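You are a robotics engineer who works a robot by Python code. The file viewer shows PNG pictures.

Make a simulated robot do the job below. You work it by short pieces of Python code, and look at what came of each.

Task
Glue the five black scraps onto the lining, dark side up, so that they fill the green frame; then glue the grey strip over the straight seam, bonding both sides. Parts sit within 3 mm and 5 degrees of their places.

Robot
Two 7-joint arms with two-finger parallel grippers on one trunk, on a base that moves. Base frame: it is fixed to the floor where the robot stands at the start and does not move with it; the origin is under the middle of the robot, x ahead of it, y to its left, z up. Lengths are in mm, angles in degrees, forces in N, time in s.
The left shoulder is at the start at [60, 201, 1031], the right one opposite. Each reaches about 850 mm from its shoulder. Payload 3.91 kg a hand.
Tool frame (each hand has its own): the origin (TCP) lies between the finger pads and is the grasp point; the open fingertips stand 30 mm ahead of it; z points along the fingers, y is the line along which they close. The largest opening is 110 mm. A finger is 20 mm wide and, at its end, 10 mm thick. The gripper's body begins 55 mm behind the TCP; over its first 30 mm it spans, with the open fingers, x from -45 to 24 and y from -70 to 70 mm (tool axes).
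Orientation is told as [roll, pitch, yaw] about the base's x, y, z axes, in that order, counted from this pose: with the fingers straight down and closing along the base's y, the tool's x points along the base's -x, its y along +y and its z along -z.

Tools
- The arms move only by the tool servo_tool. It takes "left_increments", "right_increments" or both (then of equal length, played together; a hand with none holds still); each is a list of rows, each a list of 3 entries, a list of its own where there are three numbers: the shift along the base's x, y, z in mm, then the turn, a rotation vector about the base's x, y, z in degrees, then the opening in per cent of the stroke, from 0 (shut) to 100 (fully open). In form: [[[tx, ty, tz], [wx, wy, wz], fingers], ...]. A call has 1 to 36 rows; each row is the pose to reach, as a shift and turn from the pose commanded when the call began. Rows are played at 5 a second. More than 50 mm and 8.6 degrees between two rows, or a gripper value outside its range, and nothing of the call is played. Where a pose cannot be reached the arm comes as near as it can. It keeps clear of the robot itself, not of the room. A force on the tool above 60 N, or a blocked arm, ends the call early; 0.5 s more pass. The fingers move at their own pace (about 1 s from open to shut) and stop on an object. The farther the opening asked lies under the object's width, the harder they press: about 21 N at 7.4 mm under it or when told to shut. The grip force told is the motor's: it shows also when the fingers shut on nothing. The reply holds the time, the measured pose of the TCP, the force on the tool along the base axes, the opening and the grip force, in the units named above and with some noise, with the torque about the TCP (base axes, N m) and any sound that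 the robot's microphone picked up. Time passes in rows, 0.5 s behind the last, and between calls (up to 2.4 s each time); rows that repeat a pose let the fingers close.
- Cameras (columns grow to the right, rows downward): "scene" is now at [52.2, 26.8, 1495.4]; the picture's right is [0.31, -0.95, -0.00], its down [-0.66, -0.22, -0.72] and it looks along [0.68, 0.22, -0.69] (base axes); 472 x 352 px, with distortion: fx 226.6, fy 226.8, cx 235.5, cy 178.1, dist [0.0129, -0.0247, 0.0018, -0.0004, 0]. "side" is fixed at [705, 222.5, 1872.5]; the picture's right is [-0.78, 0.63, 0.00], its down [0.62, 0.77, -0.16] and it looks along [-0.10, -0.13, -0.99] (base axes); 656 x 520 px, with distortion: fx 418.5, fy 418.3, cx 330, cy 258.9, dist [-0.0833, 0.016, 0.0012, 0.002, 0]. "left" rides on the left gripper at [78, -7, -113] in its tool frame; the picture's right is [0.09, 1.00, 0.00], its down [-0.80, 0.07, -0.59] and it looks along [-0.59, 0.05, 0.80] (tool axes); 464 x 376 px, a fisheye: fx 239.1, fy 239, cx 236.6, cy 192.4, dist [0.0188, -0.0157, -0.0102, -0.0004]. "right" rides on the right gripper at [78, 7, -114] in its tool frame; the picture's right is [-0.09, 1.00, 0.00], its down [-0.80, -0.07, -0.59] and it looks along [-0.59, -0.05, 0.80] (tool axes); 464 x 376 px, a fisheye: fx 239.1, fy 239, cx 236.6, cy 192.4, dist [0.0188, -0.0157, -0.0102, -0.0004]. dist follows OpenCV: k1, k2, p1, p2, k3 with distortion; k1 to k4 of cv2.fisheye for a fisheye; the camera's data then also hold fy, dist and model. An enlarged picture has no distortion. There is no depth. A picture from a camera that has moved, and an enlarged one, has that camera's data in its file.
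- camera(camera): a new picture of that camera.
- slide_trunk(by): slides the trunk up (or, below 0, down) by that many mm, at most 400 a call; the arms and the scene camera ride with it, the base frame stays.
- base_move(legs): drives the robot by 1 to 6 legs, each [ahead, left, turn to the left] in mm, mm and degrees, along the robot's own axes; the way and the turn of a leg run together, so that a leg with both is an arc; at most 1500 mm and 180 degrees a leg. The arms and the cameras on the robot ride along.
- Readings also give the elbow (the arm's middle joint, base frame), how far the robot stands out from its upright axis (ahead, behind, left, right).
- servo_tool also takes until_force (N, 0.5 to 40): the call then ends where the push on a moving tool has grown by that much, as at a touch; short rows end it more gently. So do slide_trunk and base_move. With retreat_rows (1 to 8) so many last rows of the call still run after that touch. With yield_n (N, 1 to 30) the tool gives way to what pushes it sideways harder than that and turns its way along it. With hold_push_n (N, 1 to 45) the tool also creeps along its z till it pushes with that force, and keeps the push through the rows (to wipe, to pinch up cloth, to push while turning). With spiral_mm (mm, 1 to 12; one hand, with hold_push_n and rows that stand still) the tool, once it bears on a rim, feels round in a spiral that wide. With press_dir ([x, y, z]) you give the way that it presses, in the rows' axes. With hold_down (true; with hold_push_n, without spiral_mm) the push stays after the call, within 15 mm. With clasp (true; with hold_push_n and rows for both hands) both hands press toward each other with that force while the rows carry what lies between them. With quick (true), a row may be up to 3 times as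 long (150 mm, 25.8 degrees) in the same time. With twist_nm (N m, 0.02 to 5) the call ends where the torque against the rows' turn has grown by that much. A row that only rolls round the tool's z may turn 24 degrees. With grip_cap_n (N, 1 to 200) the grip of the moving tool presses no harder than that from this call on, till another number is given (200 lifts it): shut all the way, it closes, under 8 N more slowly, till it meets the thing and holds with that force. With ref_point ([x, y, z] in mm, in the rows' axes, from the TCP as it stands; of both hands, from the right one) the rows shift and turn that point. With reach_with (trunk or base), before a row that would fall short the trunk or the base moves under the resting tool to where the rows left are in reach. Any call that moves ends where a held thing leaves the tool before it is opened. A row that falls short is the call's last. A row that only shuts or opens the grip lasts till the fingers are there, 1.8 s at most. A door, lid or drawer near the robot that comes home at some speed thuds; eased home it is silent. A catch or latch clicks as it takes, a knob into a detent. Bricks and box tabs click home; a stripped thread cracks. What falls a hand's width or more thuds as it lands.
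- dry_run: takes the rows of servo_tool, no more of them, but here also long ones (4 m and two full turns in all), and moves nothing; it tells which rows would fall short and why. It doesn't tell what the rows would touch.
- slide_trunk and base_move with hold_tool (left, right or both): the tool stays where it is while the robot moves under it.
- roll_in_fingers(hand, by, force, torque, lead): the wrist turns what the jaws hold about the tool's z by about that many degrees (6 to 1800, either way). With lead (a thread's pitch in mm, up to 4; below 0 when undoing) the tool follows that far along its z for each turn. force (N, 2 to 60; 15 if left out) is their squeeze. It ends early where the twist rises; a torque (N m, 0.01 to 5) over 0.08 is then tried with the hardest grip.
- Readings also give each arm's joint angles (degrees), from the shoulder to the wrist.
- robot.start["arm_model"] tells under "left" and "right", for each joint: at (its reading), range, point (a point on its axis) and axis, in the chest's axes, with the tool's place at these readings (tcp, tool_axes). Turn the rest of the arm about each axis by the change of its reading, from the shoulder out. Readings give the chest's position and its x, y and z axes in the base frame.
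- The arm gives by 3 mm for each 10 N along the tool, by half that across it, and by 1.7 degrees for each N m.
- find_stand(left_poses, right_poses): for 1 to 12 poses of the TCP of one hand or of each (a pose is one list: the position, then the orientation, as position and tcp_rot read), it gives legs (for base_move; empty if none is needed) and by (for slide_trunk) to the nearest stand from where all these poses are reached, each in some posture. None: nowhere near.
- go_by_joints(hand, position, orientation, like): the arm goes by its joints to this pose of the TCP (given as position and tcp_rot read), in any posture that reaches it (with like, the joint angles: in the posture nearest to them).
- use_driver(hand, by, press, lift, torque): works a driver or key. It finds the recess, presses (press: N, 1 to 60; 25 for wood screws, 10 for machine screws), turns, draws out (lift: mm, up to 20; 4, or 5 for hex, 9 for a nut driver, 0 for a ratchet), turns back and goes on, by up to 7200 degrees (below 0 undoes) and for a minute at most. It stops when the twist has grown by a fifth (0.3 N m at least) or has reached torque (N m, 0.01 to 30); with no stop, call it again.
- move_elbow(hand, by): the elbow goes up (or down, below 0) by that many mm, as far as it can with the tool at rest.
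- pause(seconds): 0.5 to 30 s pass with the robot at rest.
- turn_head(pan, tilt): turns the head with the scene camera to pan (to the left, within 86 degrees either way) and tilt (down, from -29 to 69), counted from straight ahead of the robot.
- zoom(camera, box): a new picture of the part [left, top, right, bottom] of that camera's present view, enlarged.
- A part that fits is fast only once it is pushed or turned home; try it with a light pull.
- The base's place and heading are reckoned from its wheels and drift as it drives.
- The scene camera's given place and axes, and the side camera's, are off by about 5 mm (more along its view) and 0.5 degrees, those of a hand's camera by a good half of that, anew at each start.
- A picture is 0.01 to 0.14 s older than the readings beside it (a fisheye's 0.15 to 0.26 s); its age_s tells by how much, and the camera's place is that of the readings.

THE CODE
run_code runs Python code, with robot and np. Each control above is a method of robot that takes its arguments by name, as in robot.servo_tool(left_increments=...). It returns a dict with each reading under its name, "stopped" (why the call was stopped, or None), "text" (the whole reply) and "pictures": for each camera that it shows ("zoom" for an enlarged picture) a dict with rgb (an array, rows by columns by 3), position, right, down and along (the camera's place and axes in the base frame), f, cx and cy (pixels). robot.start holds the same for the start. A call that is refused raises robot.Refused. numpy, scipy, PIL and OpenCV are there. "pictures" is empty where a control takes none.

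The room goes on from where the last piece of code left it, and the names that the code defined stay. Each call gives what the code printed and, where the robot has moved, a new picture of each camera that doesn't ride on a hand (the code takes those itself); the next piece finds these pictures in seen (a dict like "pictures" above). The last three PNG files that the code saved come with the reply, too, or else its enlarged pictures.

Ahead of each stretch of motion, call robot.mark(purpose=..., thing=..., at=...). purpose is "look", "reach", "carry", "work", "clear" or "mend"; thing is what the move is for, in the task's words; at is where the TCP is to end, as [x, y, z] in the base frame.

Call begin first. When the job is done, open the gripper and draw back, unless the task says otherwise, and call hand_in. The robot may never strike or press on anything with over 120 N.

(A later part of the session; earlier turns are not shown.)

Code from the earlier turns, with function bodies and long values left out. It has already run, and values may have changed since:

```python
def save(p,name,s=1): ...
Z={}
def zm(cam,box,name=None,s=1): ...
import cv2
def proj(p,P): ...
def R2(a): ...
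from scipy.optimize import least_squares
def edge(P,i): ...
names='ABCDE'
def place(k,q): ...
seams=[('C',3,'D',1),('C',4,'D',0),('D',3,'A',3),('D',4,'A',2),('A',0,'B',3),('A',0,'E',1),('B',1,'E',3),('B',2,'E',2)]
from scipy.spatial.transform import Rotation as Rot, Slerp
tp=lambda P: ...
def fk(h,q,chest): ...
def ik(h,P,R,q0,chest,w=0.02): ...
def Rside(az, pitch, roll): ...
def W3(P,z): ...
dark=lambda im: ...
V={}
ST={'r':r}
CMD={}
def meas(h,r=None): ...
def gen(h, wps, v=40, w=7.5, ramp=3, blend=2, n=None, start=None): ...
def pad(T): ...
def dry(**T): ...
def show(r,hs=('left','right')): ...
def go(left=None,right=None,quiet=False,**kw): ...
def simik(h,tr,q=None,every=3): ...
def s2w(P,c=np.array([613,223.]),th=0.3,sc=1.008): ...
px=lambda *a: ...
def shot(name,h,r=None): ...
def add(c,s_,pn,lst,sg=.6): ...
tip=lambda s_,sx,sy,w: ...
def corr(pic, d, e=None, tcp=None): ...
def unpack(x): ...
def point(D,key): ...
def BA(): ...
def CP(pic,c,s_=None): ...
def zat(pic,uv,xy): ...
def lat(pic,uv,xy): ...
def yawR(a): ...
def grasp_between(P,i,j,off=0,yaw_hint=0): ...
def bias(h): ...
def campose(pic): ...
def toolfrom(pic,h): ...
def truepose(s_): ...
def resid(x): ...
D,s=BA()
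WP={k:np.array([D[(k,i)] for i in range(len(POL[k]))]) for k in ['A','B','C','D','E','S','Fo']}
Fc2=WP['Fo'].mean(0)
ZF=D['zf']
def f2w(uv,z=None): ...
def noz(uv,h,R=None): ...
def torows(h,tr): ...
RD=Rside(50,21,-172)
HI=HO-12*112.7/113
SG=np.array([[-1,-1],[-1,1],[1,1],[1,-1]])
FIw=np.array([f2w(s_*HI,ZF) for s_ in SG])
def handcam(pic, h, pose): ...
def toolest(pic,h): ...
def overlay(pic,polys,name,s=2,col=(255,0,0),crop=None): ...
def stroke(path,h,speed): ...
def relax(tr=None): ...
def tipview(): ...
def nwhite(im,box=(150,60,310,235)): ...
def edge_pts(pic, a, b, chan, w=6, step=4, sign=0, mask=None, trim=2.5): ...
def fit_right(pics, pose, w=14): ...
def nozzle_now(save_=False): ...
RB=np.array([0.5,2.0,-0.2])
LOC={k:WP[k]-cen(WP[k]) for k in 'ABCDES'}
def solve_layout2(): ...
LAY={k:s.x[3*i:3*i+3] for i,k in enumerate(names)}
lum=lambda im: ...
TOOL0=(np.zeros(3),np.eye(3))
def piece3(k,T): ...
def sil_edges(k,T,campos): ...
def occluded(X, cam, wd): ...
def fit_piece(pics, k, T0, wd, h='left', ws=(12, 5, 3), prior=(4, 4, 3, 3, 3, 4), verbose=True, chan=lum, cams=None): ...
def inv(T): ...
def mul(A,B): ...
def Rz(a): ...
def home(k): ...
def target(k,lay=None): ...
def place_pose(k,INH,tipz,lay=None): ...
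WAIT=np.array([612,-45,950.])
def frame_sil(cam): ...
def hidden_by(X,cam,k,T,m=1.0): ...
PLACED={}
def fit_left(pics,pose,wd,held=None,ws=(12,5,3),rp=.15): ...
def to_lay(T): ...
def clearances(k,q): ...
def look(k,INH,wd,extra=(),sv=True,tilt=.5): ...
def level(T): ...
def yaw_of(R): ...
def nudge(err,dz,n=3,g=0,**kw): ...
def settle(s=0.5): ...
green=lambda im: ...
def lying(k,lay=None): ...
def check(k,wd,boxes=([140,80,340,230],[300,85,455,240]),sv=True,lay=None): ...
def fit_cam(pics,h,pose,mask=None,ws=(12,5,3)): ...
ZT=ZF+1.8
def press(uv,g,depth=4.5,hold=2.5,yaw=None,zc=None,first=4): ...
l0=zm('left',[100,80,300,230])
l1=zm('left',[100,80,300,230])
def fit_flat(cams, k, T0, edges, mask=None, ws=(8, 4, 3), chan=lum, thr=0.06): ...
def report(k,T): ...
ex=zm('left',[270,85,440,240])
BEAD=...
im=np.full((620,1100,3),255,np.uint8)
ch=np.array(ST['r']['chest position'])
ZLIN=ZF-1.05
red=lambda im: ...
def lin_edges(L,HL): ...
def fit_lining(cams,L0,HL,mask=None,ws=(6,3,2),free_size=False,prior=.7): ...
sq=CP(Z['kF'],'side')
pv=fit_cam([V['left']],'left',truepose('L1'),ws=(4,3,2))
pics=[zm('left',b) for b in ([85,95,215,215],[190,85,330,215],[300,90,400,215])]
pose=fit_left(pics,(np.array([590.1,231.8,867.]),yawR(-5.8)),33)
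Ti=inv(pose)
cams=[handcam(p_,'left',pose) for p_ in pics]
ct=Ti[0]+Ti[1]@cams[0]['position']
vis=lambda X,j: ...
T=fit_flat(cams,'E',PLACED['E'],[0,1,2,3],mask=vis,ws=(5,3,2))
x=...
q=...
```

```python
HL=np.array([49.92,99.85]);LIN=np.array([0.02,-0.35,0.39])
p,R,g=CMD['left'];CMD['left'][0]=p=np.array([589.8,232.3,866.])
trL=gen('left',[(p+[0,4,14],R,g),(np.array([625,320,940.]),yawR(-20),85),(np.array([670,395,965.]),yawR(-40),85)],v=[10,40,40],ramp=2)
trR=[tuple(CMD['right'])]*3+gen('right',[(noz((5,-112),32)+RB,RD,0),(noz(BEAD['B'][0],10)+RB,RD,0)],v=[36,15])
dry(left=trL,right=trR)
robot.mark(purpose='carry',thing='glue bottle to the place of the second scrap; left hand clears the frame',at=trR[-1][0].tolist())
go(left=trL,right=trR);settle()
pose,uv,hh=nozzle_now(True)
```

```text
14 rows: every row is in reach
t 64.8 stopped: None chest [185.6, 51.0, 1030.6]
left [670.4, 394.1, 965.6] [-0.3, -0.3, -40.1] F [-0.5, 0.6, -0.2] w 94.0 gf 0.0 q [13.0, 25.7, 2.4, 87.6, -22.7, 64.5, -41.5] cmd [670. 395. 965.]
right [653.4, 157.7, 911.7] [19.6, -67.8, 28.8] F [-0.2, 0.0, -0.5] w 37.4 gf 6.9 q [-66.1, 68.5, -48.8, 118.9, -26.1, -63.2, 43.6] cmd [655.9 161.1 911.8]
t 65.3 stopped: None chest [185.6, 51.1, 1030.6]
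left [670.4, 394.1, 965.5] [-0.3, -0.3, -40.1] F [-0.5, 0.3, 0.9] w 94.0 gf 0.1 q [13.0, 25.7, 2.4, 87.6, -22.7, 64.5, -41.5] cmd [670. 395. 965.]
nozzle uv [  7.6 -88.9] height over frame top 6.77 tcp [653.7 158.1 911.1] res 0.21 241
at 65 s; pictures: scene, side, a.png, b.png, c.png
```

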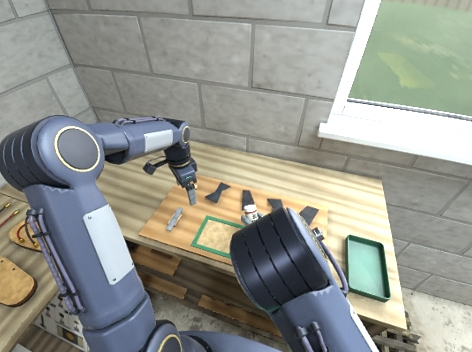

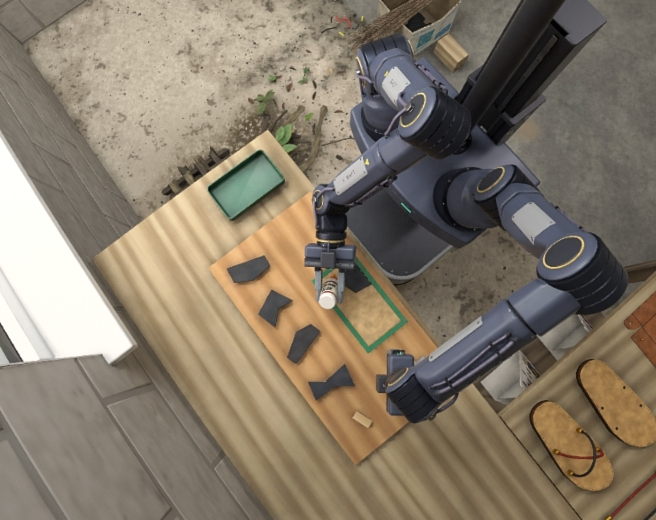

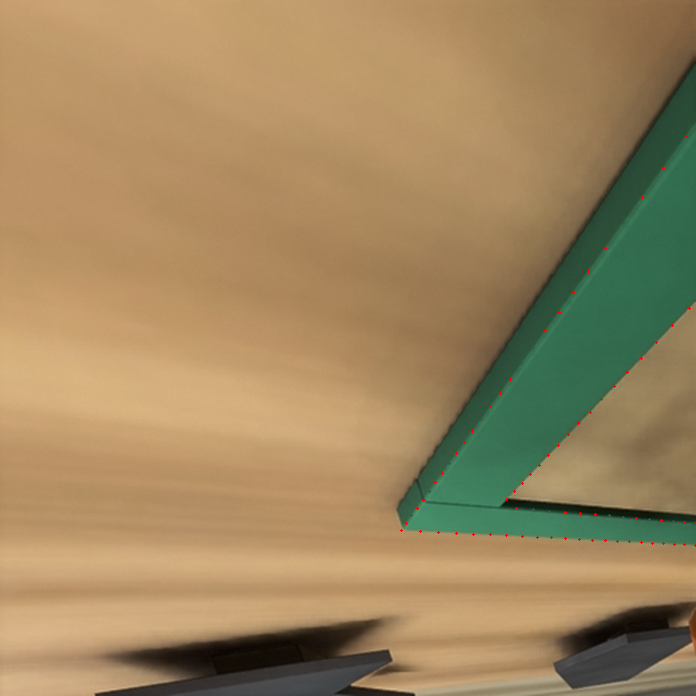

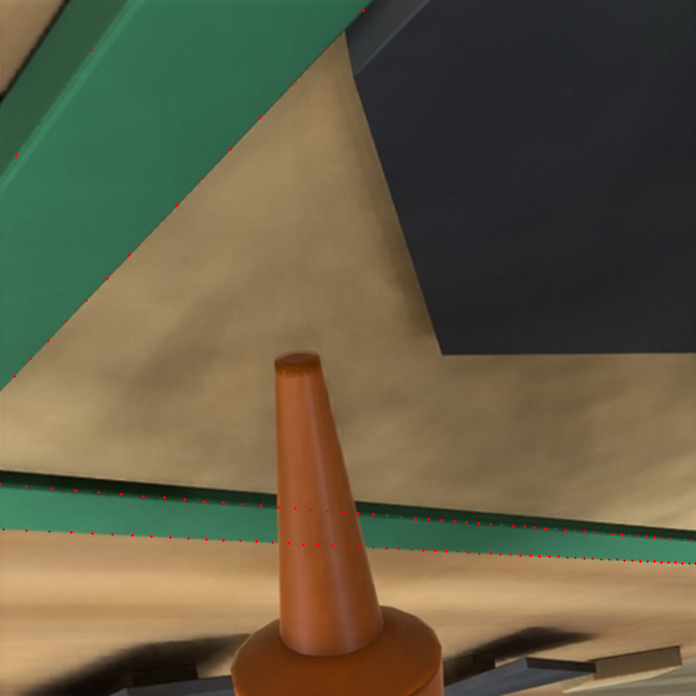

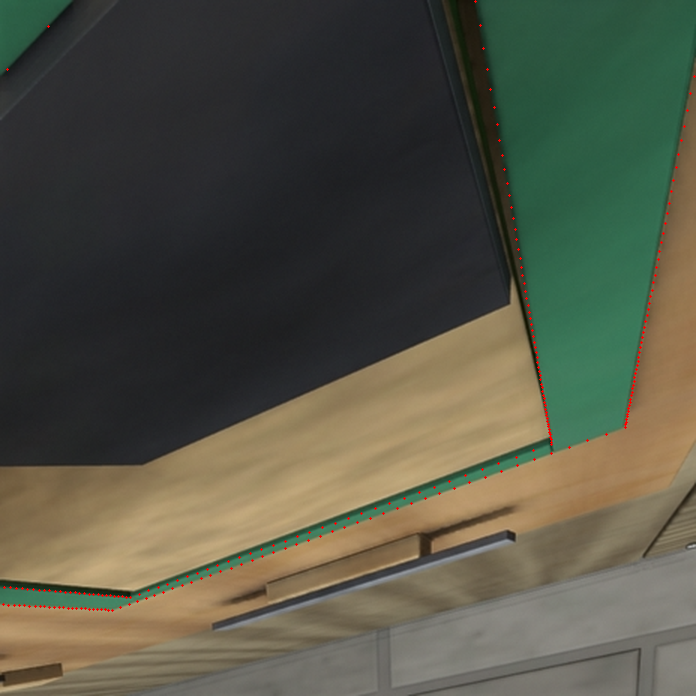

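```python
BEAD['B']=[(10,-87),(37,-87),(25,-64),(38,-44),(15,-37)]
BEAD['A']=[(14,0),(37,-5),(37,3),(8,18),(-12,15),(-37,9),(-37,0),(-14,-2)]
RB=np.array([1.2,2.3,-0.2]);HN=3.6
robot.mark(purpose='work',thing='glue on the lining for the second and third scraps',at=noz(BEAD['A'][-1],3).tolist())
go(right=gen('right',[(noz(BEAD['B'][0],HN)+RB,RD,0)],n=2)+stroke(BEAD['B'],HN,6),grip_cap_n=200)
pose,uv,hh=nozzle_now()
save(zm('right',[60,0,340,130]),'a.png',2)
```

```text
t 69.4 stopped: None chest [184.5, 50.3, 1031.1]
right [662.7, 209.5, 905.2] [19.6, -67.8, 28.8] F [-0.1, 0.2, -1.5] w 36.9 gf 20.3 q [-69.0, 71.6, -45.9, 111.5, -21.5, -55.8, 45.1] cmd [663.3 212.3 905.4]
nozzle uv [ 15.8 -37.8] height over frame top 0.86 tcp [662.8 209.1 905.1] res 0.04 202
at 69 s; pictures: scene, side, a.png
```

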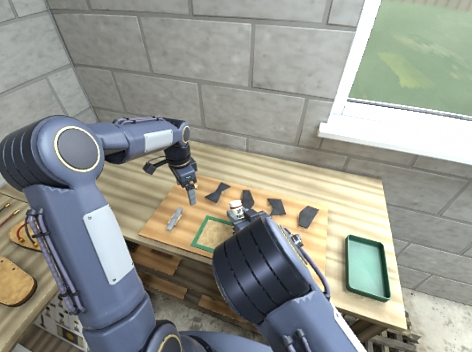

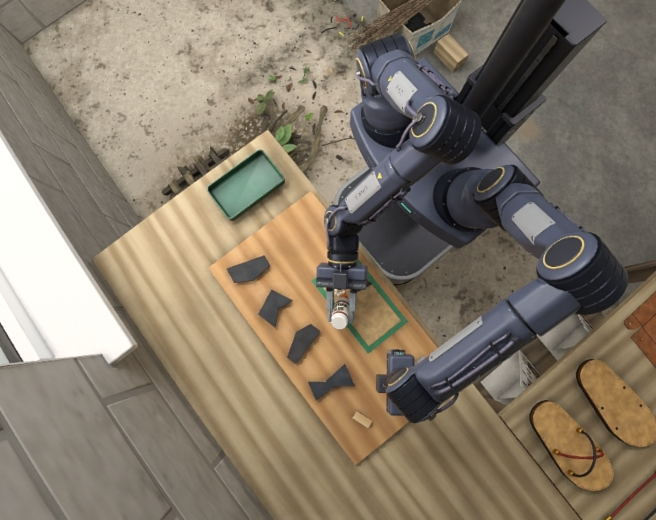

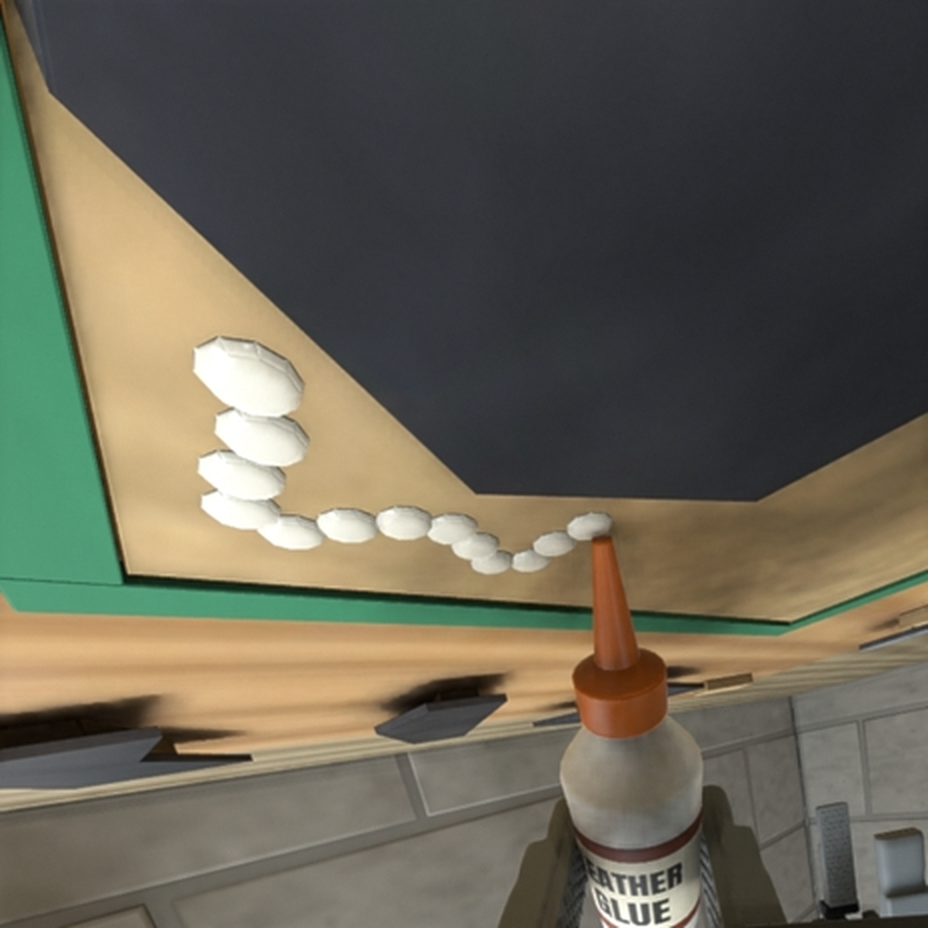

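```python
a=BEAD['B'][-1];b=BEAD['A'][0]
hop=[(noz(a,HN+6)+RB,RD,0),(noz(np.add(a,[0,8]),HN+10)+RB,RD,0),(noz(np.add(b,[0,-10]),HN+10)+RB,RD,0),(noz(b,HN+5)+RB,RD,0),(noz(b,HN)+RB,RD,0)]
go(right=hop+stroke(BEAD['A'],HN,6.5))
pose,uv,hh=nozzle_now()
save(zm('right',[20,0,340,150]),'a.png',2)
gB,yB,wB=grasp_between(WP['B'],0,3,5,-70);print(gB,yB,wB)
```

```text
t 75.8 stopped: None chest [184.5, 50.4, 1030.6]
right [630.7, 246.7, 905.9] [19.6, -67.8, 28.8] F [0.3, 0.1, -1.8] w 36.9 gf 20.1 q [-76.0, 72.9, -44.3, 111.8, -14.9, -52.0, 45.0] cmd [634.8 247.7 905.4]
nozzle uv [-15.3  -2.2] height over frame top 0.81 tcp [632.3 245.1 905. ] res 0.05 185
[787.7  96.6] -70.92355953518847 71.73538181744776
at 76 s; pictures: scene, side, a.png
```

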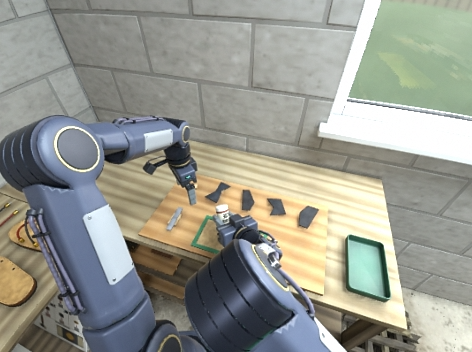

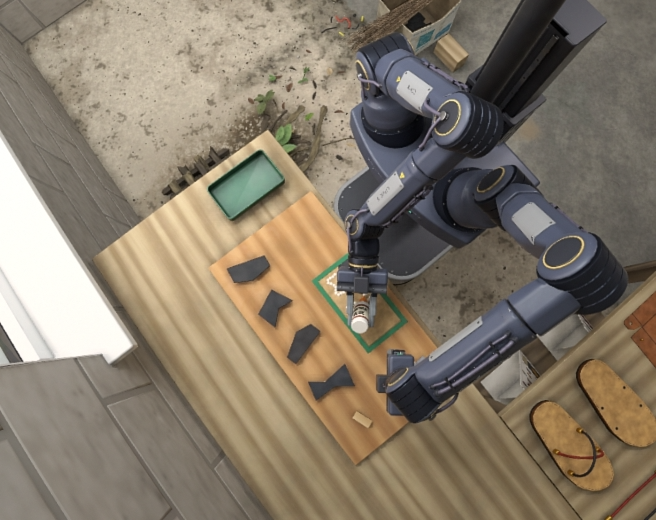

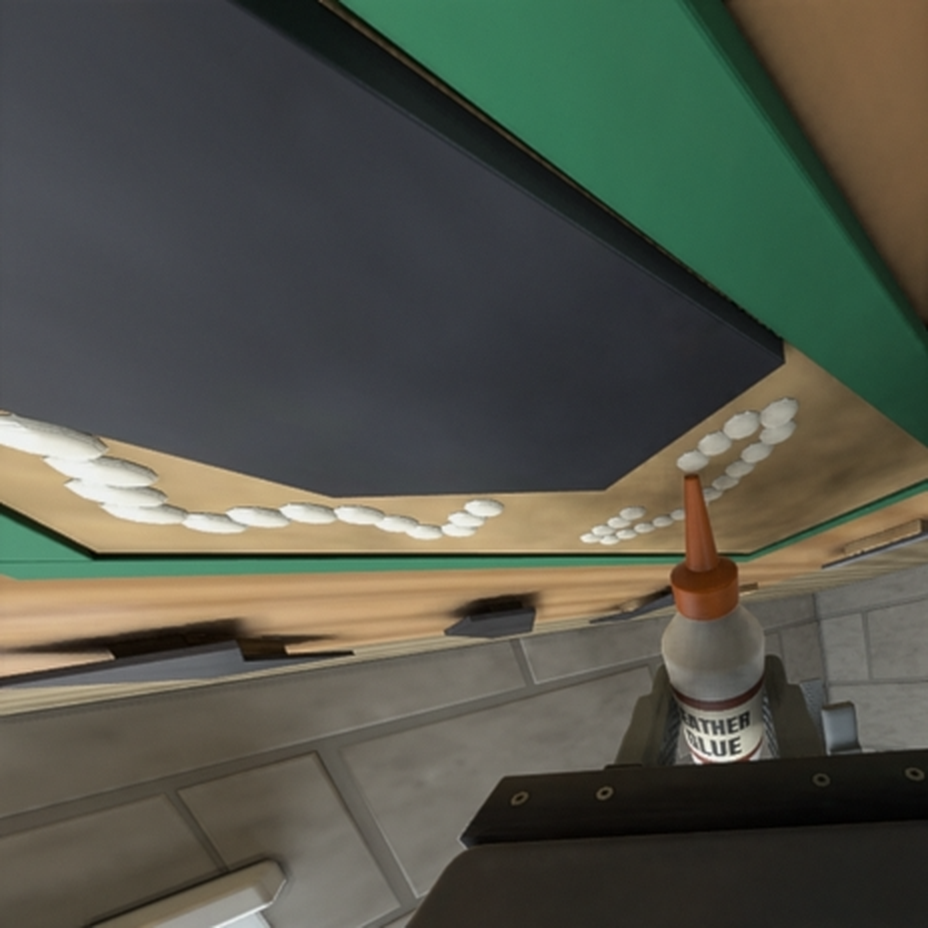

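```python
def withdraw():
    pr=CMD['right'][0];return gen('right',[(pr+[0,0,16],RD,0),(pr+[-5,-50,45],RD,0),(WAIT,RD,0)],v=[11,35,44],ramp=2)
LB=np.array([0.5,0.8,0])
ZG=870.2
trR=withdraw()
gp=np.r_[gB,ZG]+LB
trL=[tuple(CMD['left'])]*3+gen('left',[(gp+[-12,50,65],yawR(yB+4),82),(gp+[0,0,28],yawR(yB),82),(gp,yawR(yB),82)],v=[40,28,11])
dry(left=trL,right=trR)
robot.mark(purpose='reach',thing='second black scrap; glue bottle out of the way',at=gp.tolist())
go(left=trL,right=trR,grip_cap_n=7);settle()
def look_grasp(k,g,yaw,wd,ztop=27.8):
    pic=zm('left',[125,80,355,235]);want=mul(inv((np.r_[g,D['zp']+ztop],yawR(yaw))),home(k))
    T0=mul(inv(toolest(pic,'left')),home(k))
    T=fit_piece([pic],k,T0,wd,ws=(10,5,3),prior=(4,4,3,.3,.3,3))
    R=CMD['left'][1];d=R@(T[0]-want[0]);a=-Rot.from_matrix(T[1]@want[1].T).as_rotvec(degrees=True)[2]
    print('piece in tool',np.round(T[0],2).tolist(),'want',np.round(want[0],2).tolist(),'move',np.round(d,2).tolist(),'yaw',round(a,2))
    overlay(handcam(pic,'left',TOOL0),[piece3(k,T)[0]],'a.png',2);return d,a,want
d,a,want=look_grasp('B',gB,yB,90)
save(zm('side',[300,240,420,360]),'b.png',1.5)
```

```text
18 rows: every row is in reach
t 80.4 stopped: None chest [185.9, 49.6, 1031.8]
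left [788.7, 95.3, 870.5] [-0.1, 0.2, -71.1] F [-0.1, -1.0, -0.1] w 90.0 gf 0.1 q [-12.3, 63.3, 9.4, 58.7, -30.1, 67.7, -40.2] cmd [788.2  97.4 870.2]
right [609.9, -47.0, 950.7] [19.7, -67.7, 28.6] F [-0.3, -0.1, -0.6] w 37.6 gf 7.8 q [-45.6, 51.4, -68.4, 136.1, -61.4, -85.5, 34.0] cmd [612. -45. 950.]
t 80.9 stopped: None chest [186.0, 49.6, 1031.8]
left [788.8, 95.2, 870.6] [0.0, 0.2, -71.1] F [0.0, 0.0, -0.2] w 90.0 gf 0.0 q [-12.3, 63.3, 9.4, 58.6, -30.1, 67.7, -40.2] cmd [788.2  97.4 870.2]
fit B dx [-0.62, -0.54, -0.5, 0.03, 0.01, 0.15] res px 0.02 143
piece in tool [5.6, -1.82, 27.9] want [5.0, -0.46, 27.8] move [-1.49, 0.12, -0.1] yaw 0.02
at 81 s; pictures: scene, side, a.png, b.png
```

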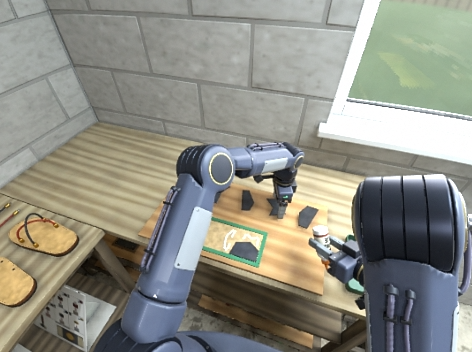

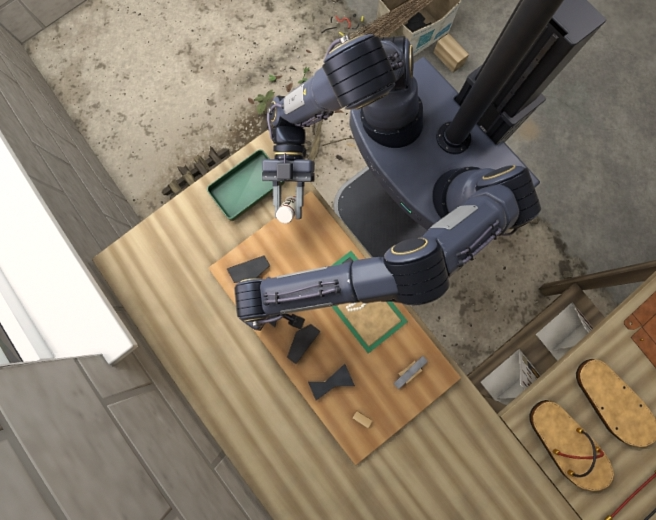

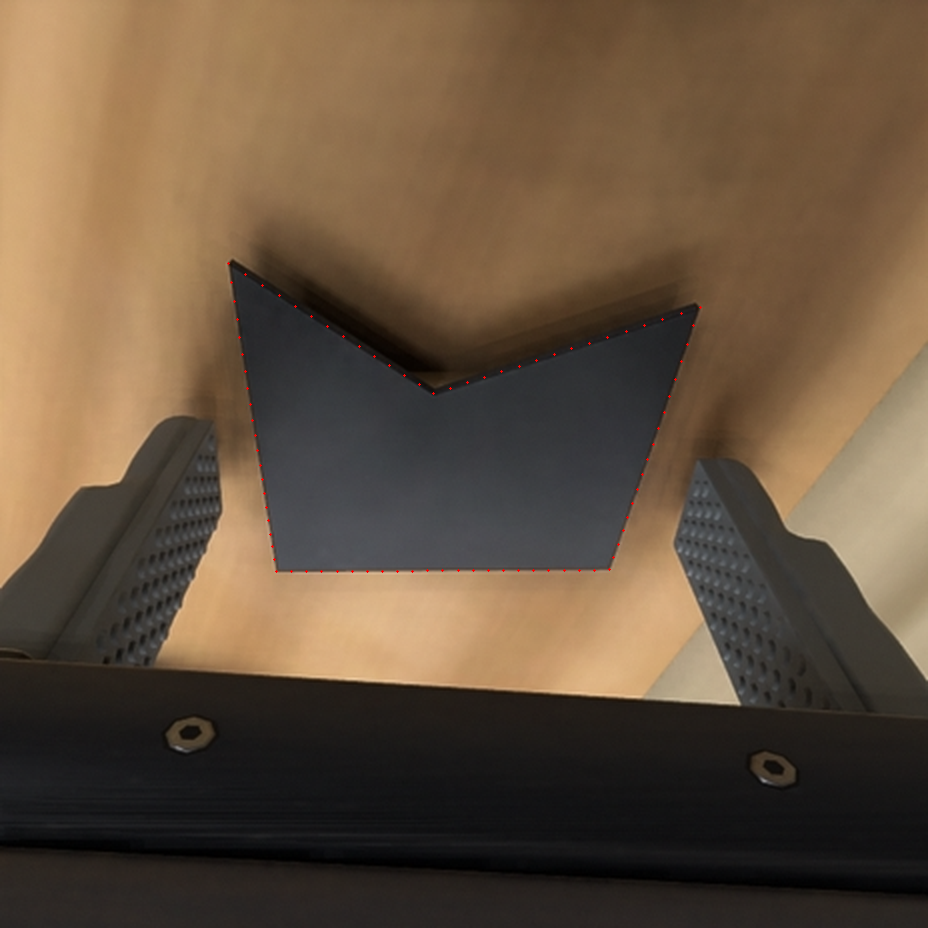

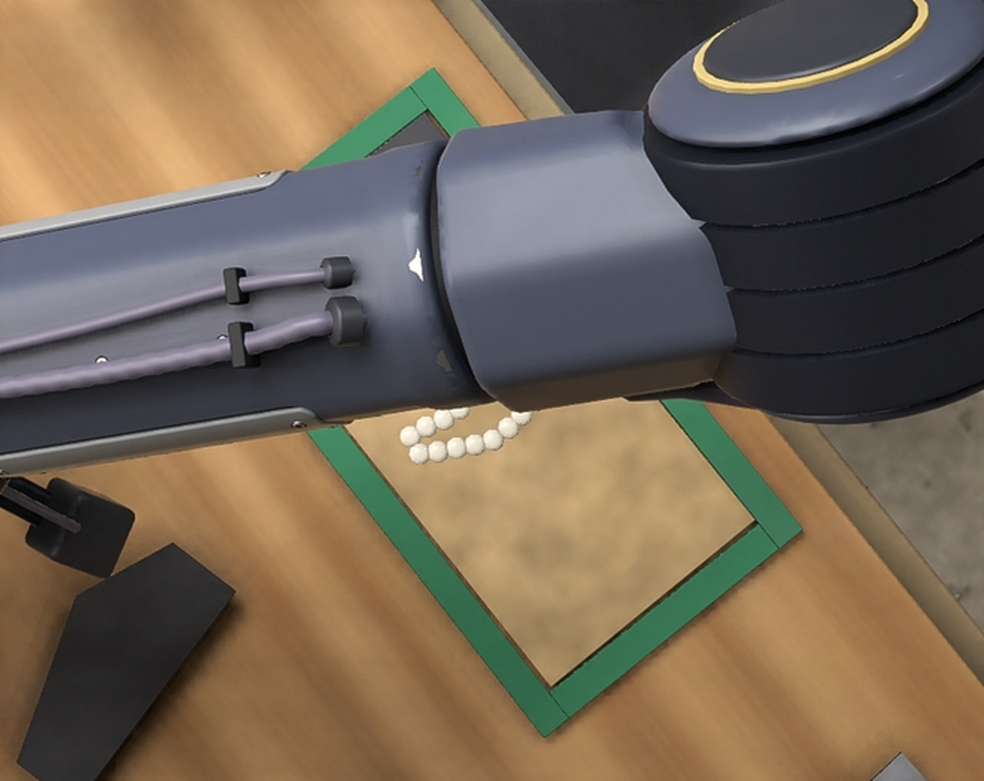

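```python
zs=zm('scene',[205,215,275,272]);Z['sceneE']=zs;save(zs,'b.png',2)
def grip(d,a,g0):
    p,R,_=CMD['left'];p=p+d;R=Rz(a)@R
    r=go(left=[(p,R,g0),(p,R,0),(p,R,0),(p,R,0)],grip_cap_n=7);return r
r=grip(d*[.9,1,1],0,82)
def inhand(k,T0,wd):
    pic=zm('left',[125,80,355,235]);T=fit_piece([pic],k,T0,wd,ws=(8,4,3),prior=(3,3,2,.5,.5,3))
    print('in hand',np.round(T[0],2).tolist());overlay(handcam(pic,'left',TOOL0),[piece3(k,T)[0]],'a.png',2);return T
INH=inhand('B',want,r['left_grip_width'])
```

```text
t 83.2 stopped: None chest [186.0, 49.6, 1031.8]
left [787.0, 97.1, 871.7] [0.1, -0.2, -71.0] F [0.2, 0.7, 0.2] w 73.5 gf 6.2 q [-12.2, 62.8, 9.4, 59.6, -30.1, 66.9, -40.0] cmd [786.8  97.5 870.1]
fit B dx [-0.11, -0.17, -0.25, 0.12, 0.27, 0.0] res px 0.02 119
in hand [4.89, -0.63, 27.55]
at 83 s; pictures: scene, side, b.png, a.png
```

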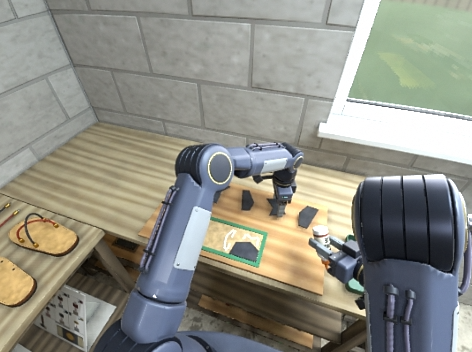

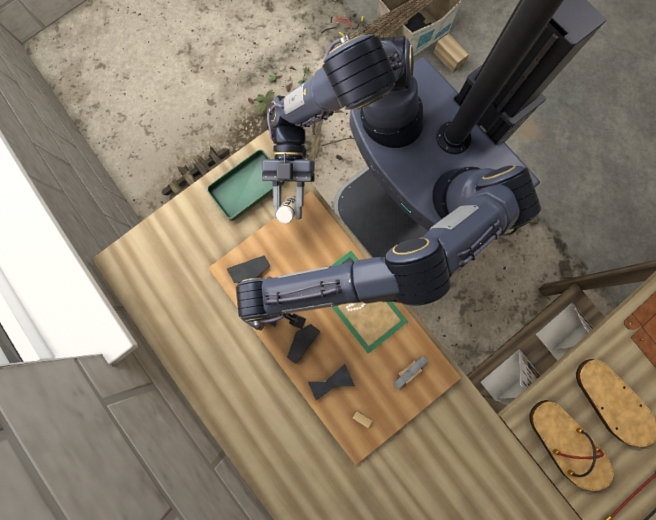

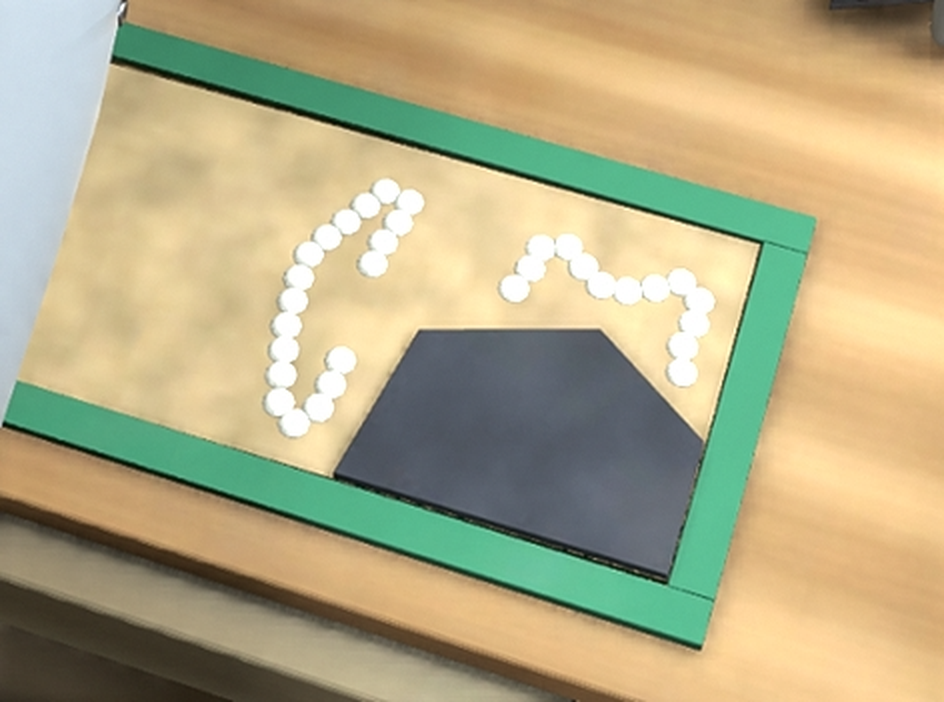

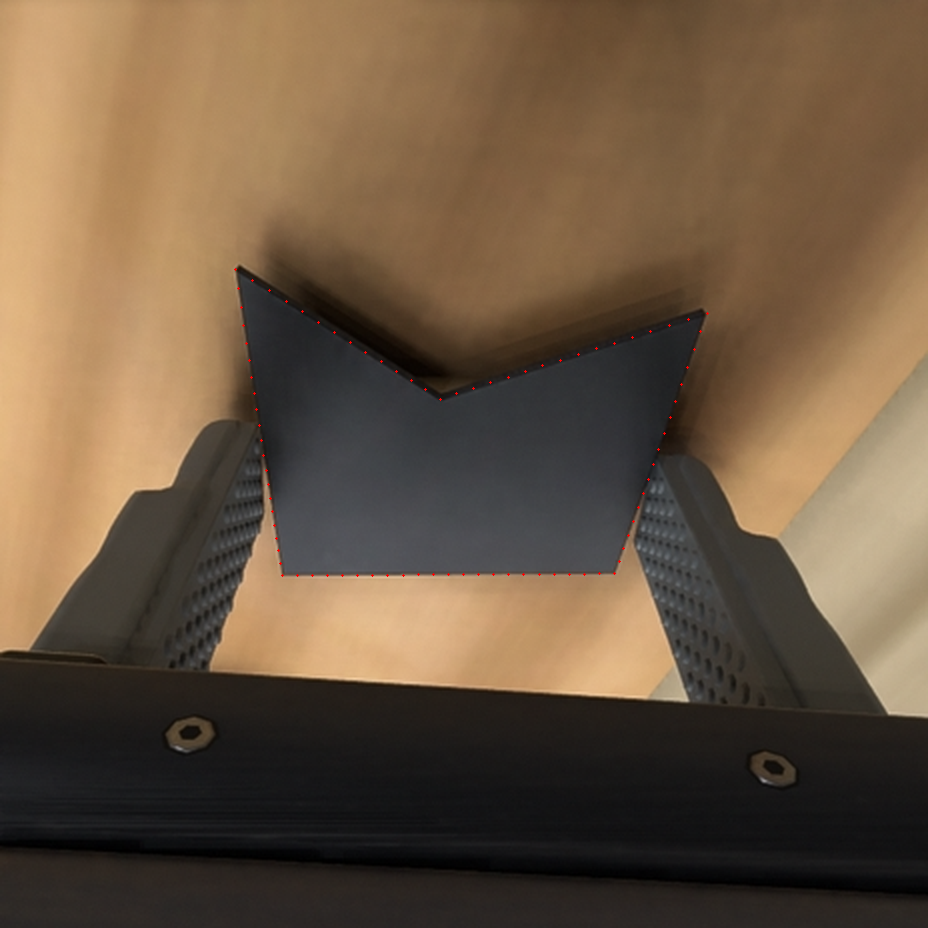

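```python
def fit_fixed(pics,cam,ws=(14,6,3),mask=None):
    x=np.zeros(6);base=[corr(p,D[cam]) for p in pics];c=np.r_[Fc2,ZF]
    mk=lambda q,x:corr(q,np.zeros(6),x,c)
    for ww in ws:
        M=[]
        for b in base:
            q=mk(b,x);e=[]
            for a,b2,n3 in frame_sil(q['position']):
                mid=(a+b2)/2;ou=proj(q,mid+n3)[0]-proj(q,mid)[0];dd=proj(q,mid+(b2-a)*.01)[0]-proj(q,mid)[0];sg=-np.sign(ou@np.array([-dd[1],dd[0]]))
                mk2=lambda X:not any(hidden_by(X,q['position'],k,Tk,.3) for k,Tk in PLACED.items()) and (mask is None or mask(X))
                e+=[m for m in edge_pts(q,a,b2,green,w=ww,step=5,sign=sg,mask=mk2) if m[3]>.04]
            if e: M.append((b,np.array([m[0] for m in e]),np.array([m[1] for m in e]),np.array([m[2] for m in e])))
        f=lambda x:np.concatenate([((proj(mk(b,x),X)-uv)*n).sum(1)/.5 for b,X,uv,n in M]+[2*x/[2,2,2,.2,.2,.3]])
        s=least_squares(f,x,loss='cauchy',f_scale=1);x=s.x
    print(cam,'fit',np.round(x,2).tolist(),round(np.percentile(np.abs(s.fun),70)*.5,2),len(s.fun));return [mk(b,x) for b in base]
cams=fit_fixed([zs],'scene')
T=fit_flat(cams,'E',lying('E')[:1]+(lying('E')[1],) if False else (np.r_[PLACED['E'][0][:2],ZT],PLACED['E'][1]),[1,2,3],ws=(4,3,2));report('E',T);PLACED['E']=T
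overlay(cams[0],[FIw,piece3('E',T)[0]],'b.png',2.5)
FR=[('C',0),('C',1),('C',2),('D',2),('D',5),('A',1),('A',4),('B',0),('B',4),('E',0),('E',4)]
NOM={k:LAY[k].copy() for k in names}
def replan():
    free=[k for k in names if k not in PLACED]
    def gaps(x):
        Q={k:place(k,to_lay(PLACED[k])) for k in PLACED if k!='S'};Q.update({k:place(k,x[3*i:3*i+3]) for i,k in enumerate(free)});r=[]
        for a,i,b,j in seams:
            if a in free or b in free:
                p0,p1,n=edge(Q[a],i);q0,q1,_=edge(Q[b],j);r+=[(q0-p0)@n,(q1-p0)@n]
        for k,i in FR:
            if k in free:
                p0,p1,n=edge(Q[k],i);ax=np.argmax(np.abs(n));s=np.sign(n[ax]);r+=[HI[ax]-s*p0[ax],HI[ax]-s*p1[ax]]
        return np.array(r)
    s=least_squares(lambda x:np.exp(-gaps(x)/1.2),np.concatenate([LAY[k] for k in free]))
    for i,k in enumerate(free): LAY[k]=s.x[3*i:3*i+3]
    print('plan',{k:np.round(LAY[k]-NOM[k],2).tolist() for k in free},'min gap',gaps(s.x).min().round(2))
replan()
def carry(k,INH,tipz=5.0,lift=30,w=7.8):
    P,yw=place_pose(k,INH,ZF+tipz);p,R,_=CMD['left'];y0=yaw_of(R);dy=(yw-y0+180)%360-180
    P=P+LB;m=lambda t:yawR(y0+dy*t)
    A_=p+[0,0,lift*.6];B_=P+[0,0,lift*.6];M1=A_+(B_-A_)*.3+[0,0,lift*.5];M2=A_+(B_-A_)*.75+[0,0,lift*.4]
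    return gen('left',[(A_,R,0),(M1,m(.3),0),(M2,m(.8),0),(B_,m(1),0),(P,m(1),0)],v=[9,32,32,24,8],w=w),P
INH=level(INH)
trL,P=carry('B',INH);dry(left=trL)
robot.mark(purpose='carry',thing='second black scrap to its place in the frame',at=P.tolist())
go(left=trL);settle()
pose,Tp,err=look('B',INH,73.5,extra=([300,85,455,240],))
```

```text
scene fit [-0.68, 0.26, 0.42, -0.45, -0.23, -0.25] 0.01 180
flat fit res 0.2 60
E error [0.24, -0.57, 0.5] {'u-': 1.14, 'v-': 0.4}
plan {'A': [0.06, -0.21, 0.2], 'B': [0.22, -0.1, 0.25], 'C': [0.02, 0.04, -0.0], 'D': [0.04, -0.09, 0.16]} min gap 1.0
16 rows: every row is in reach
t 86.9 stopped: None chest [185.5, 49.8, 1031.8]
left [640.4, 158.9, 870.2] [0.1, 0.1, -6.1] F [-0.2, -0.8, -0.9] w 73.5 gf 6.2 q [-20.2, 40.6, -7.4, 102.1, -21.0, 44.5, 24.3] cmd [641.4 158.6 869.8]
t 87.4 stopped: None chest [185.5, 49.7, 1031.8]
left [640.5, 158.8, 870.1] [0.1, 0.1, -6.1] F [0.0, 0.7, 0.0] w 73.5 gf 6.2 q [-20.2, 40.6, -7.4, 102.1, -21.0, 44.5, 24.3] cmd [641.4 158.6 869.8]
fit B dx [0.1, -0.12, -0.33, 0.44, 0.43, 0.2] res px 0.04 166
frame fit dx [0.81, 0.02, 0.16, 0.02, 0.01, 0.17] res 0.01 167
in hand [4.99, -0.75, 27.23] tcp [641.21, 158.22, 870.47] rpy [0.09, 0.02, -5.96] tips over frame 5.7 piece bottom over frame 5.63 tilt [0.49, 0.3]
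error u,v,deg [0.15, 0.33, -0.35] {'u+': 0.87, 'v-': 1.51, 'E3': [0.96, 1.26], 'E2': [1.55, 2.13]}
at 87 s; pictures: scene, side, b.png, a.png
```

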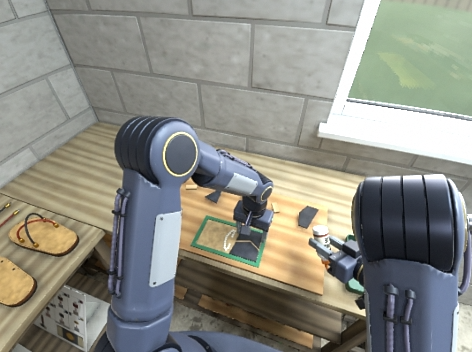

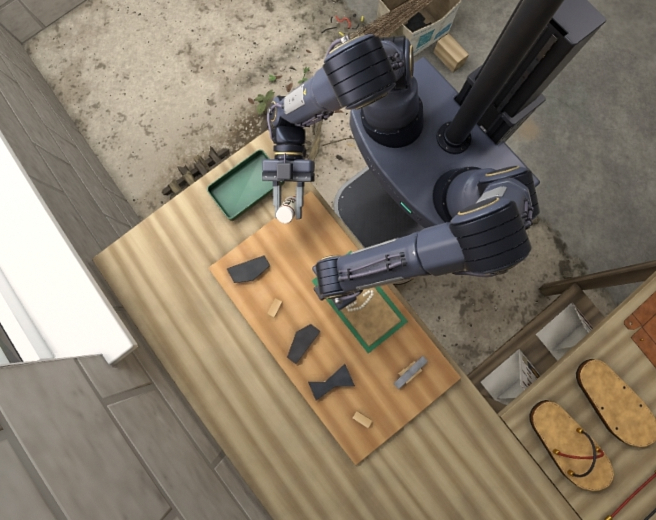

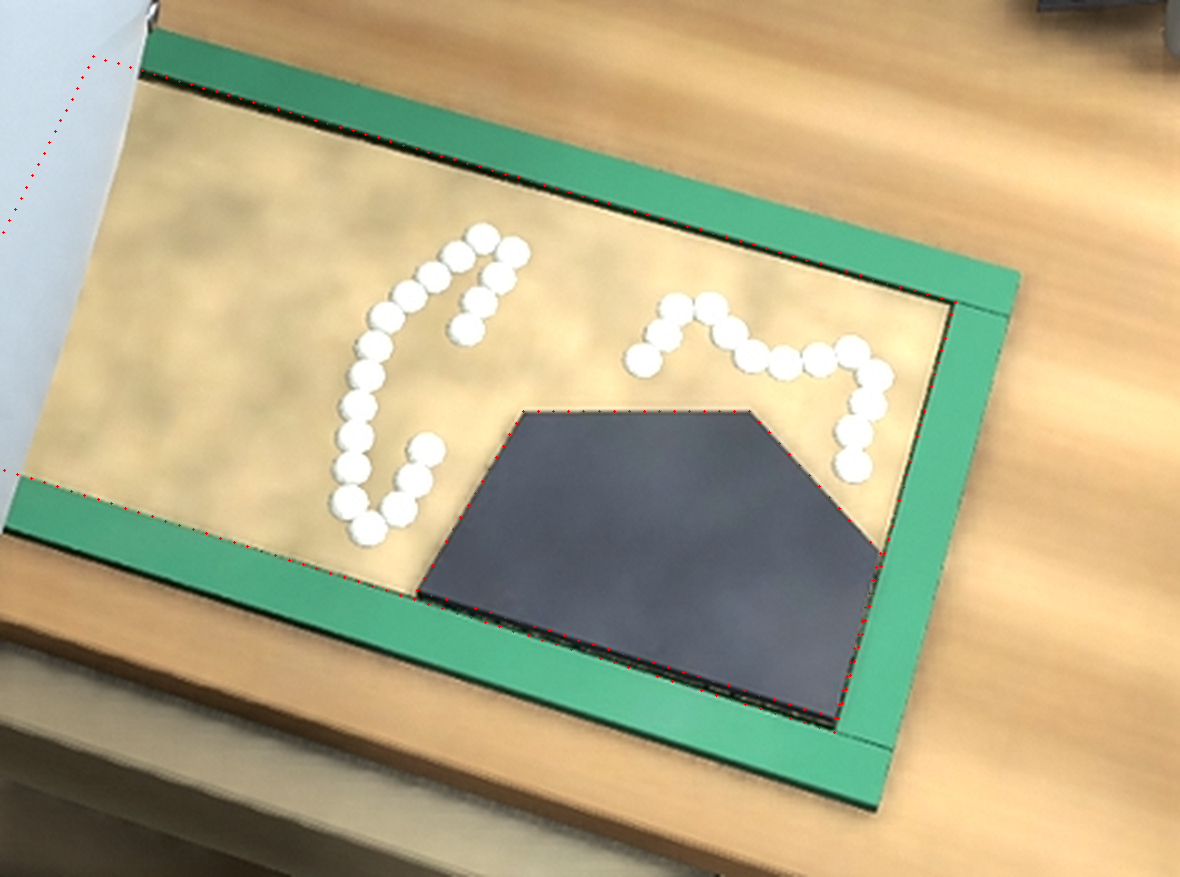

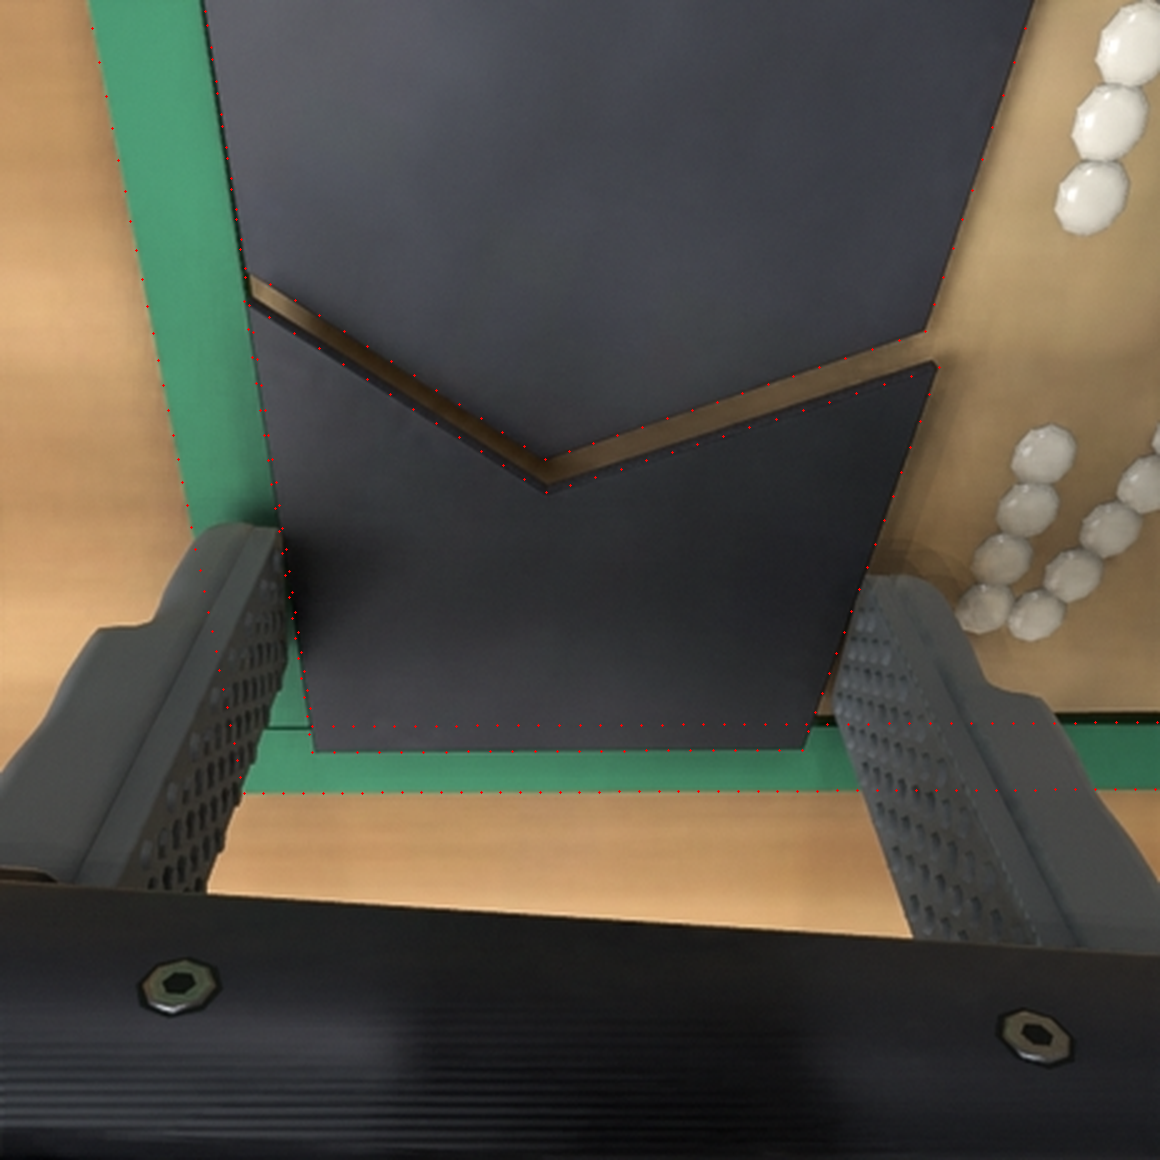

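```python
r=nudge(err,-4.3);settle()
pose,Tp,err=look('B',INH,73.5,extra=([300,85,455,240],))
```

```text
t 88.2 stopped: None chest [185.6, 49.7, 1031.8]
left [641.0, 157.9, 866.9] [0.1, 0.1, -5.4] F [-1.6, -0.1, 0.4] w 73.5 gf 5.5 q [-20.2, 41.2, -7.6, 102.0, -20.9, 44.1, 24.7] cmd [641.3 158.3 865.5]
t 88.7 stopped: None chest [185.6, 49.7, 1031.8]
left [641.1, 157.9, 867.0] [0.0, 0.1, -5.4] F [0.7, 0.0, 0.4] w 73.5 gf 6.0 q [-20.2, 41.2, -7.6, 102.0, -20.9, 44.0, 24.7] cmd [641.3 158.3 865.5]
fit B dx [0.36, -0.27, -0.87, 1.21, 0.39, 0.6] res px 0.07 169
frame fit dx [0.54, -0.35, -0.18, 0.02, -0.02, 0.03] res 0.01 164
in hand [5.25, -0.9, 26.69] tcp [641.96, 157.92, 866.73] rpy [0.03, 0.09, -5.5] tips over frame 1.96 piece bottom over frame 2.43 tilt [0.6, 1.13]
error u,v,deg [0.6, -0.16, -0.27] {'u+': 0.46, 'v-': 1.05, 'E3': [1.67, 1.93], 'E2': [1.81, 2.33]}
at 89 s; pictures: scene, side, a.png
```

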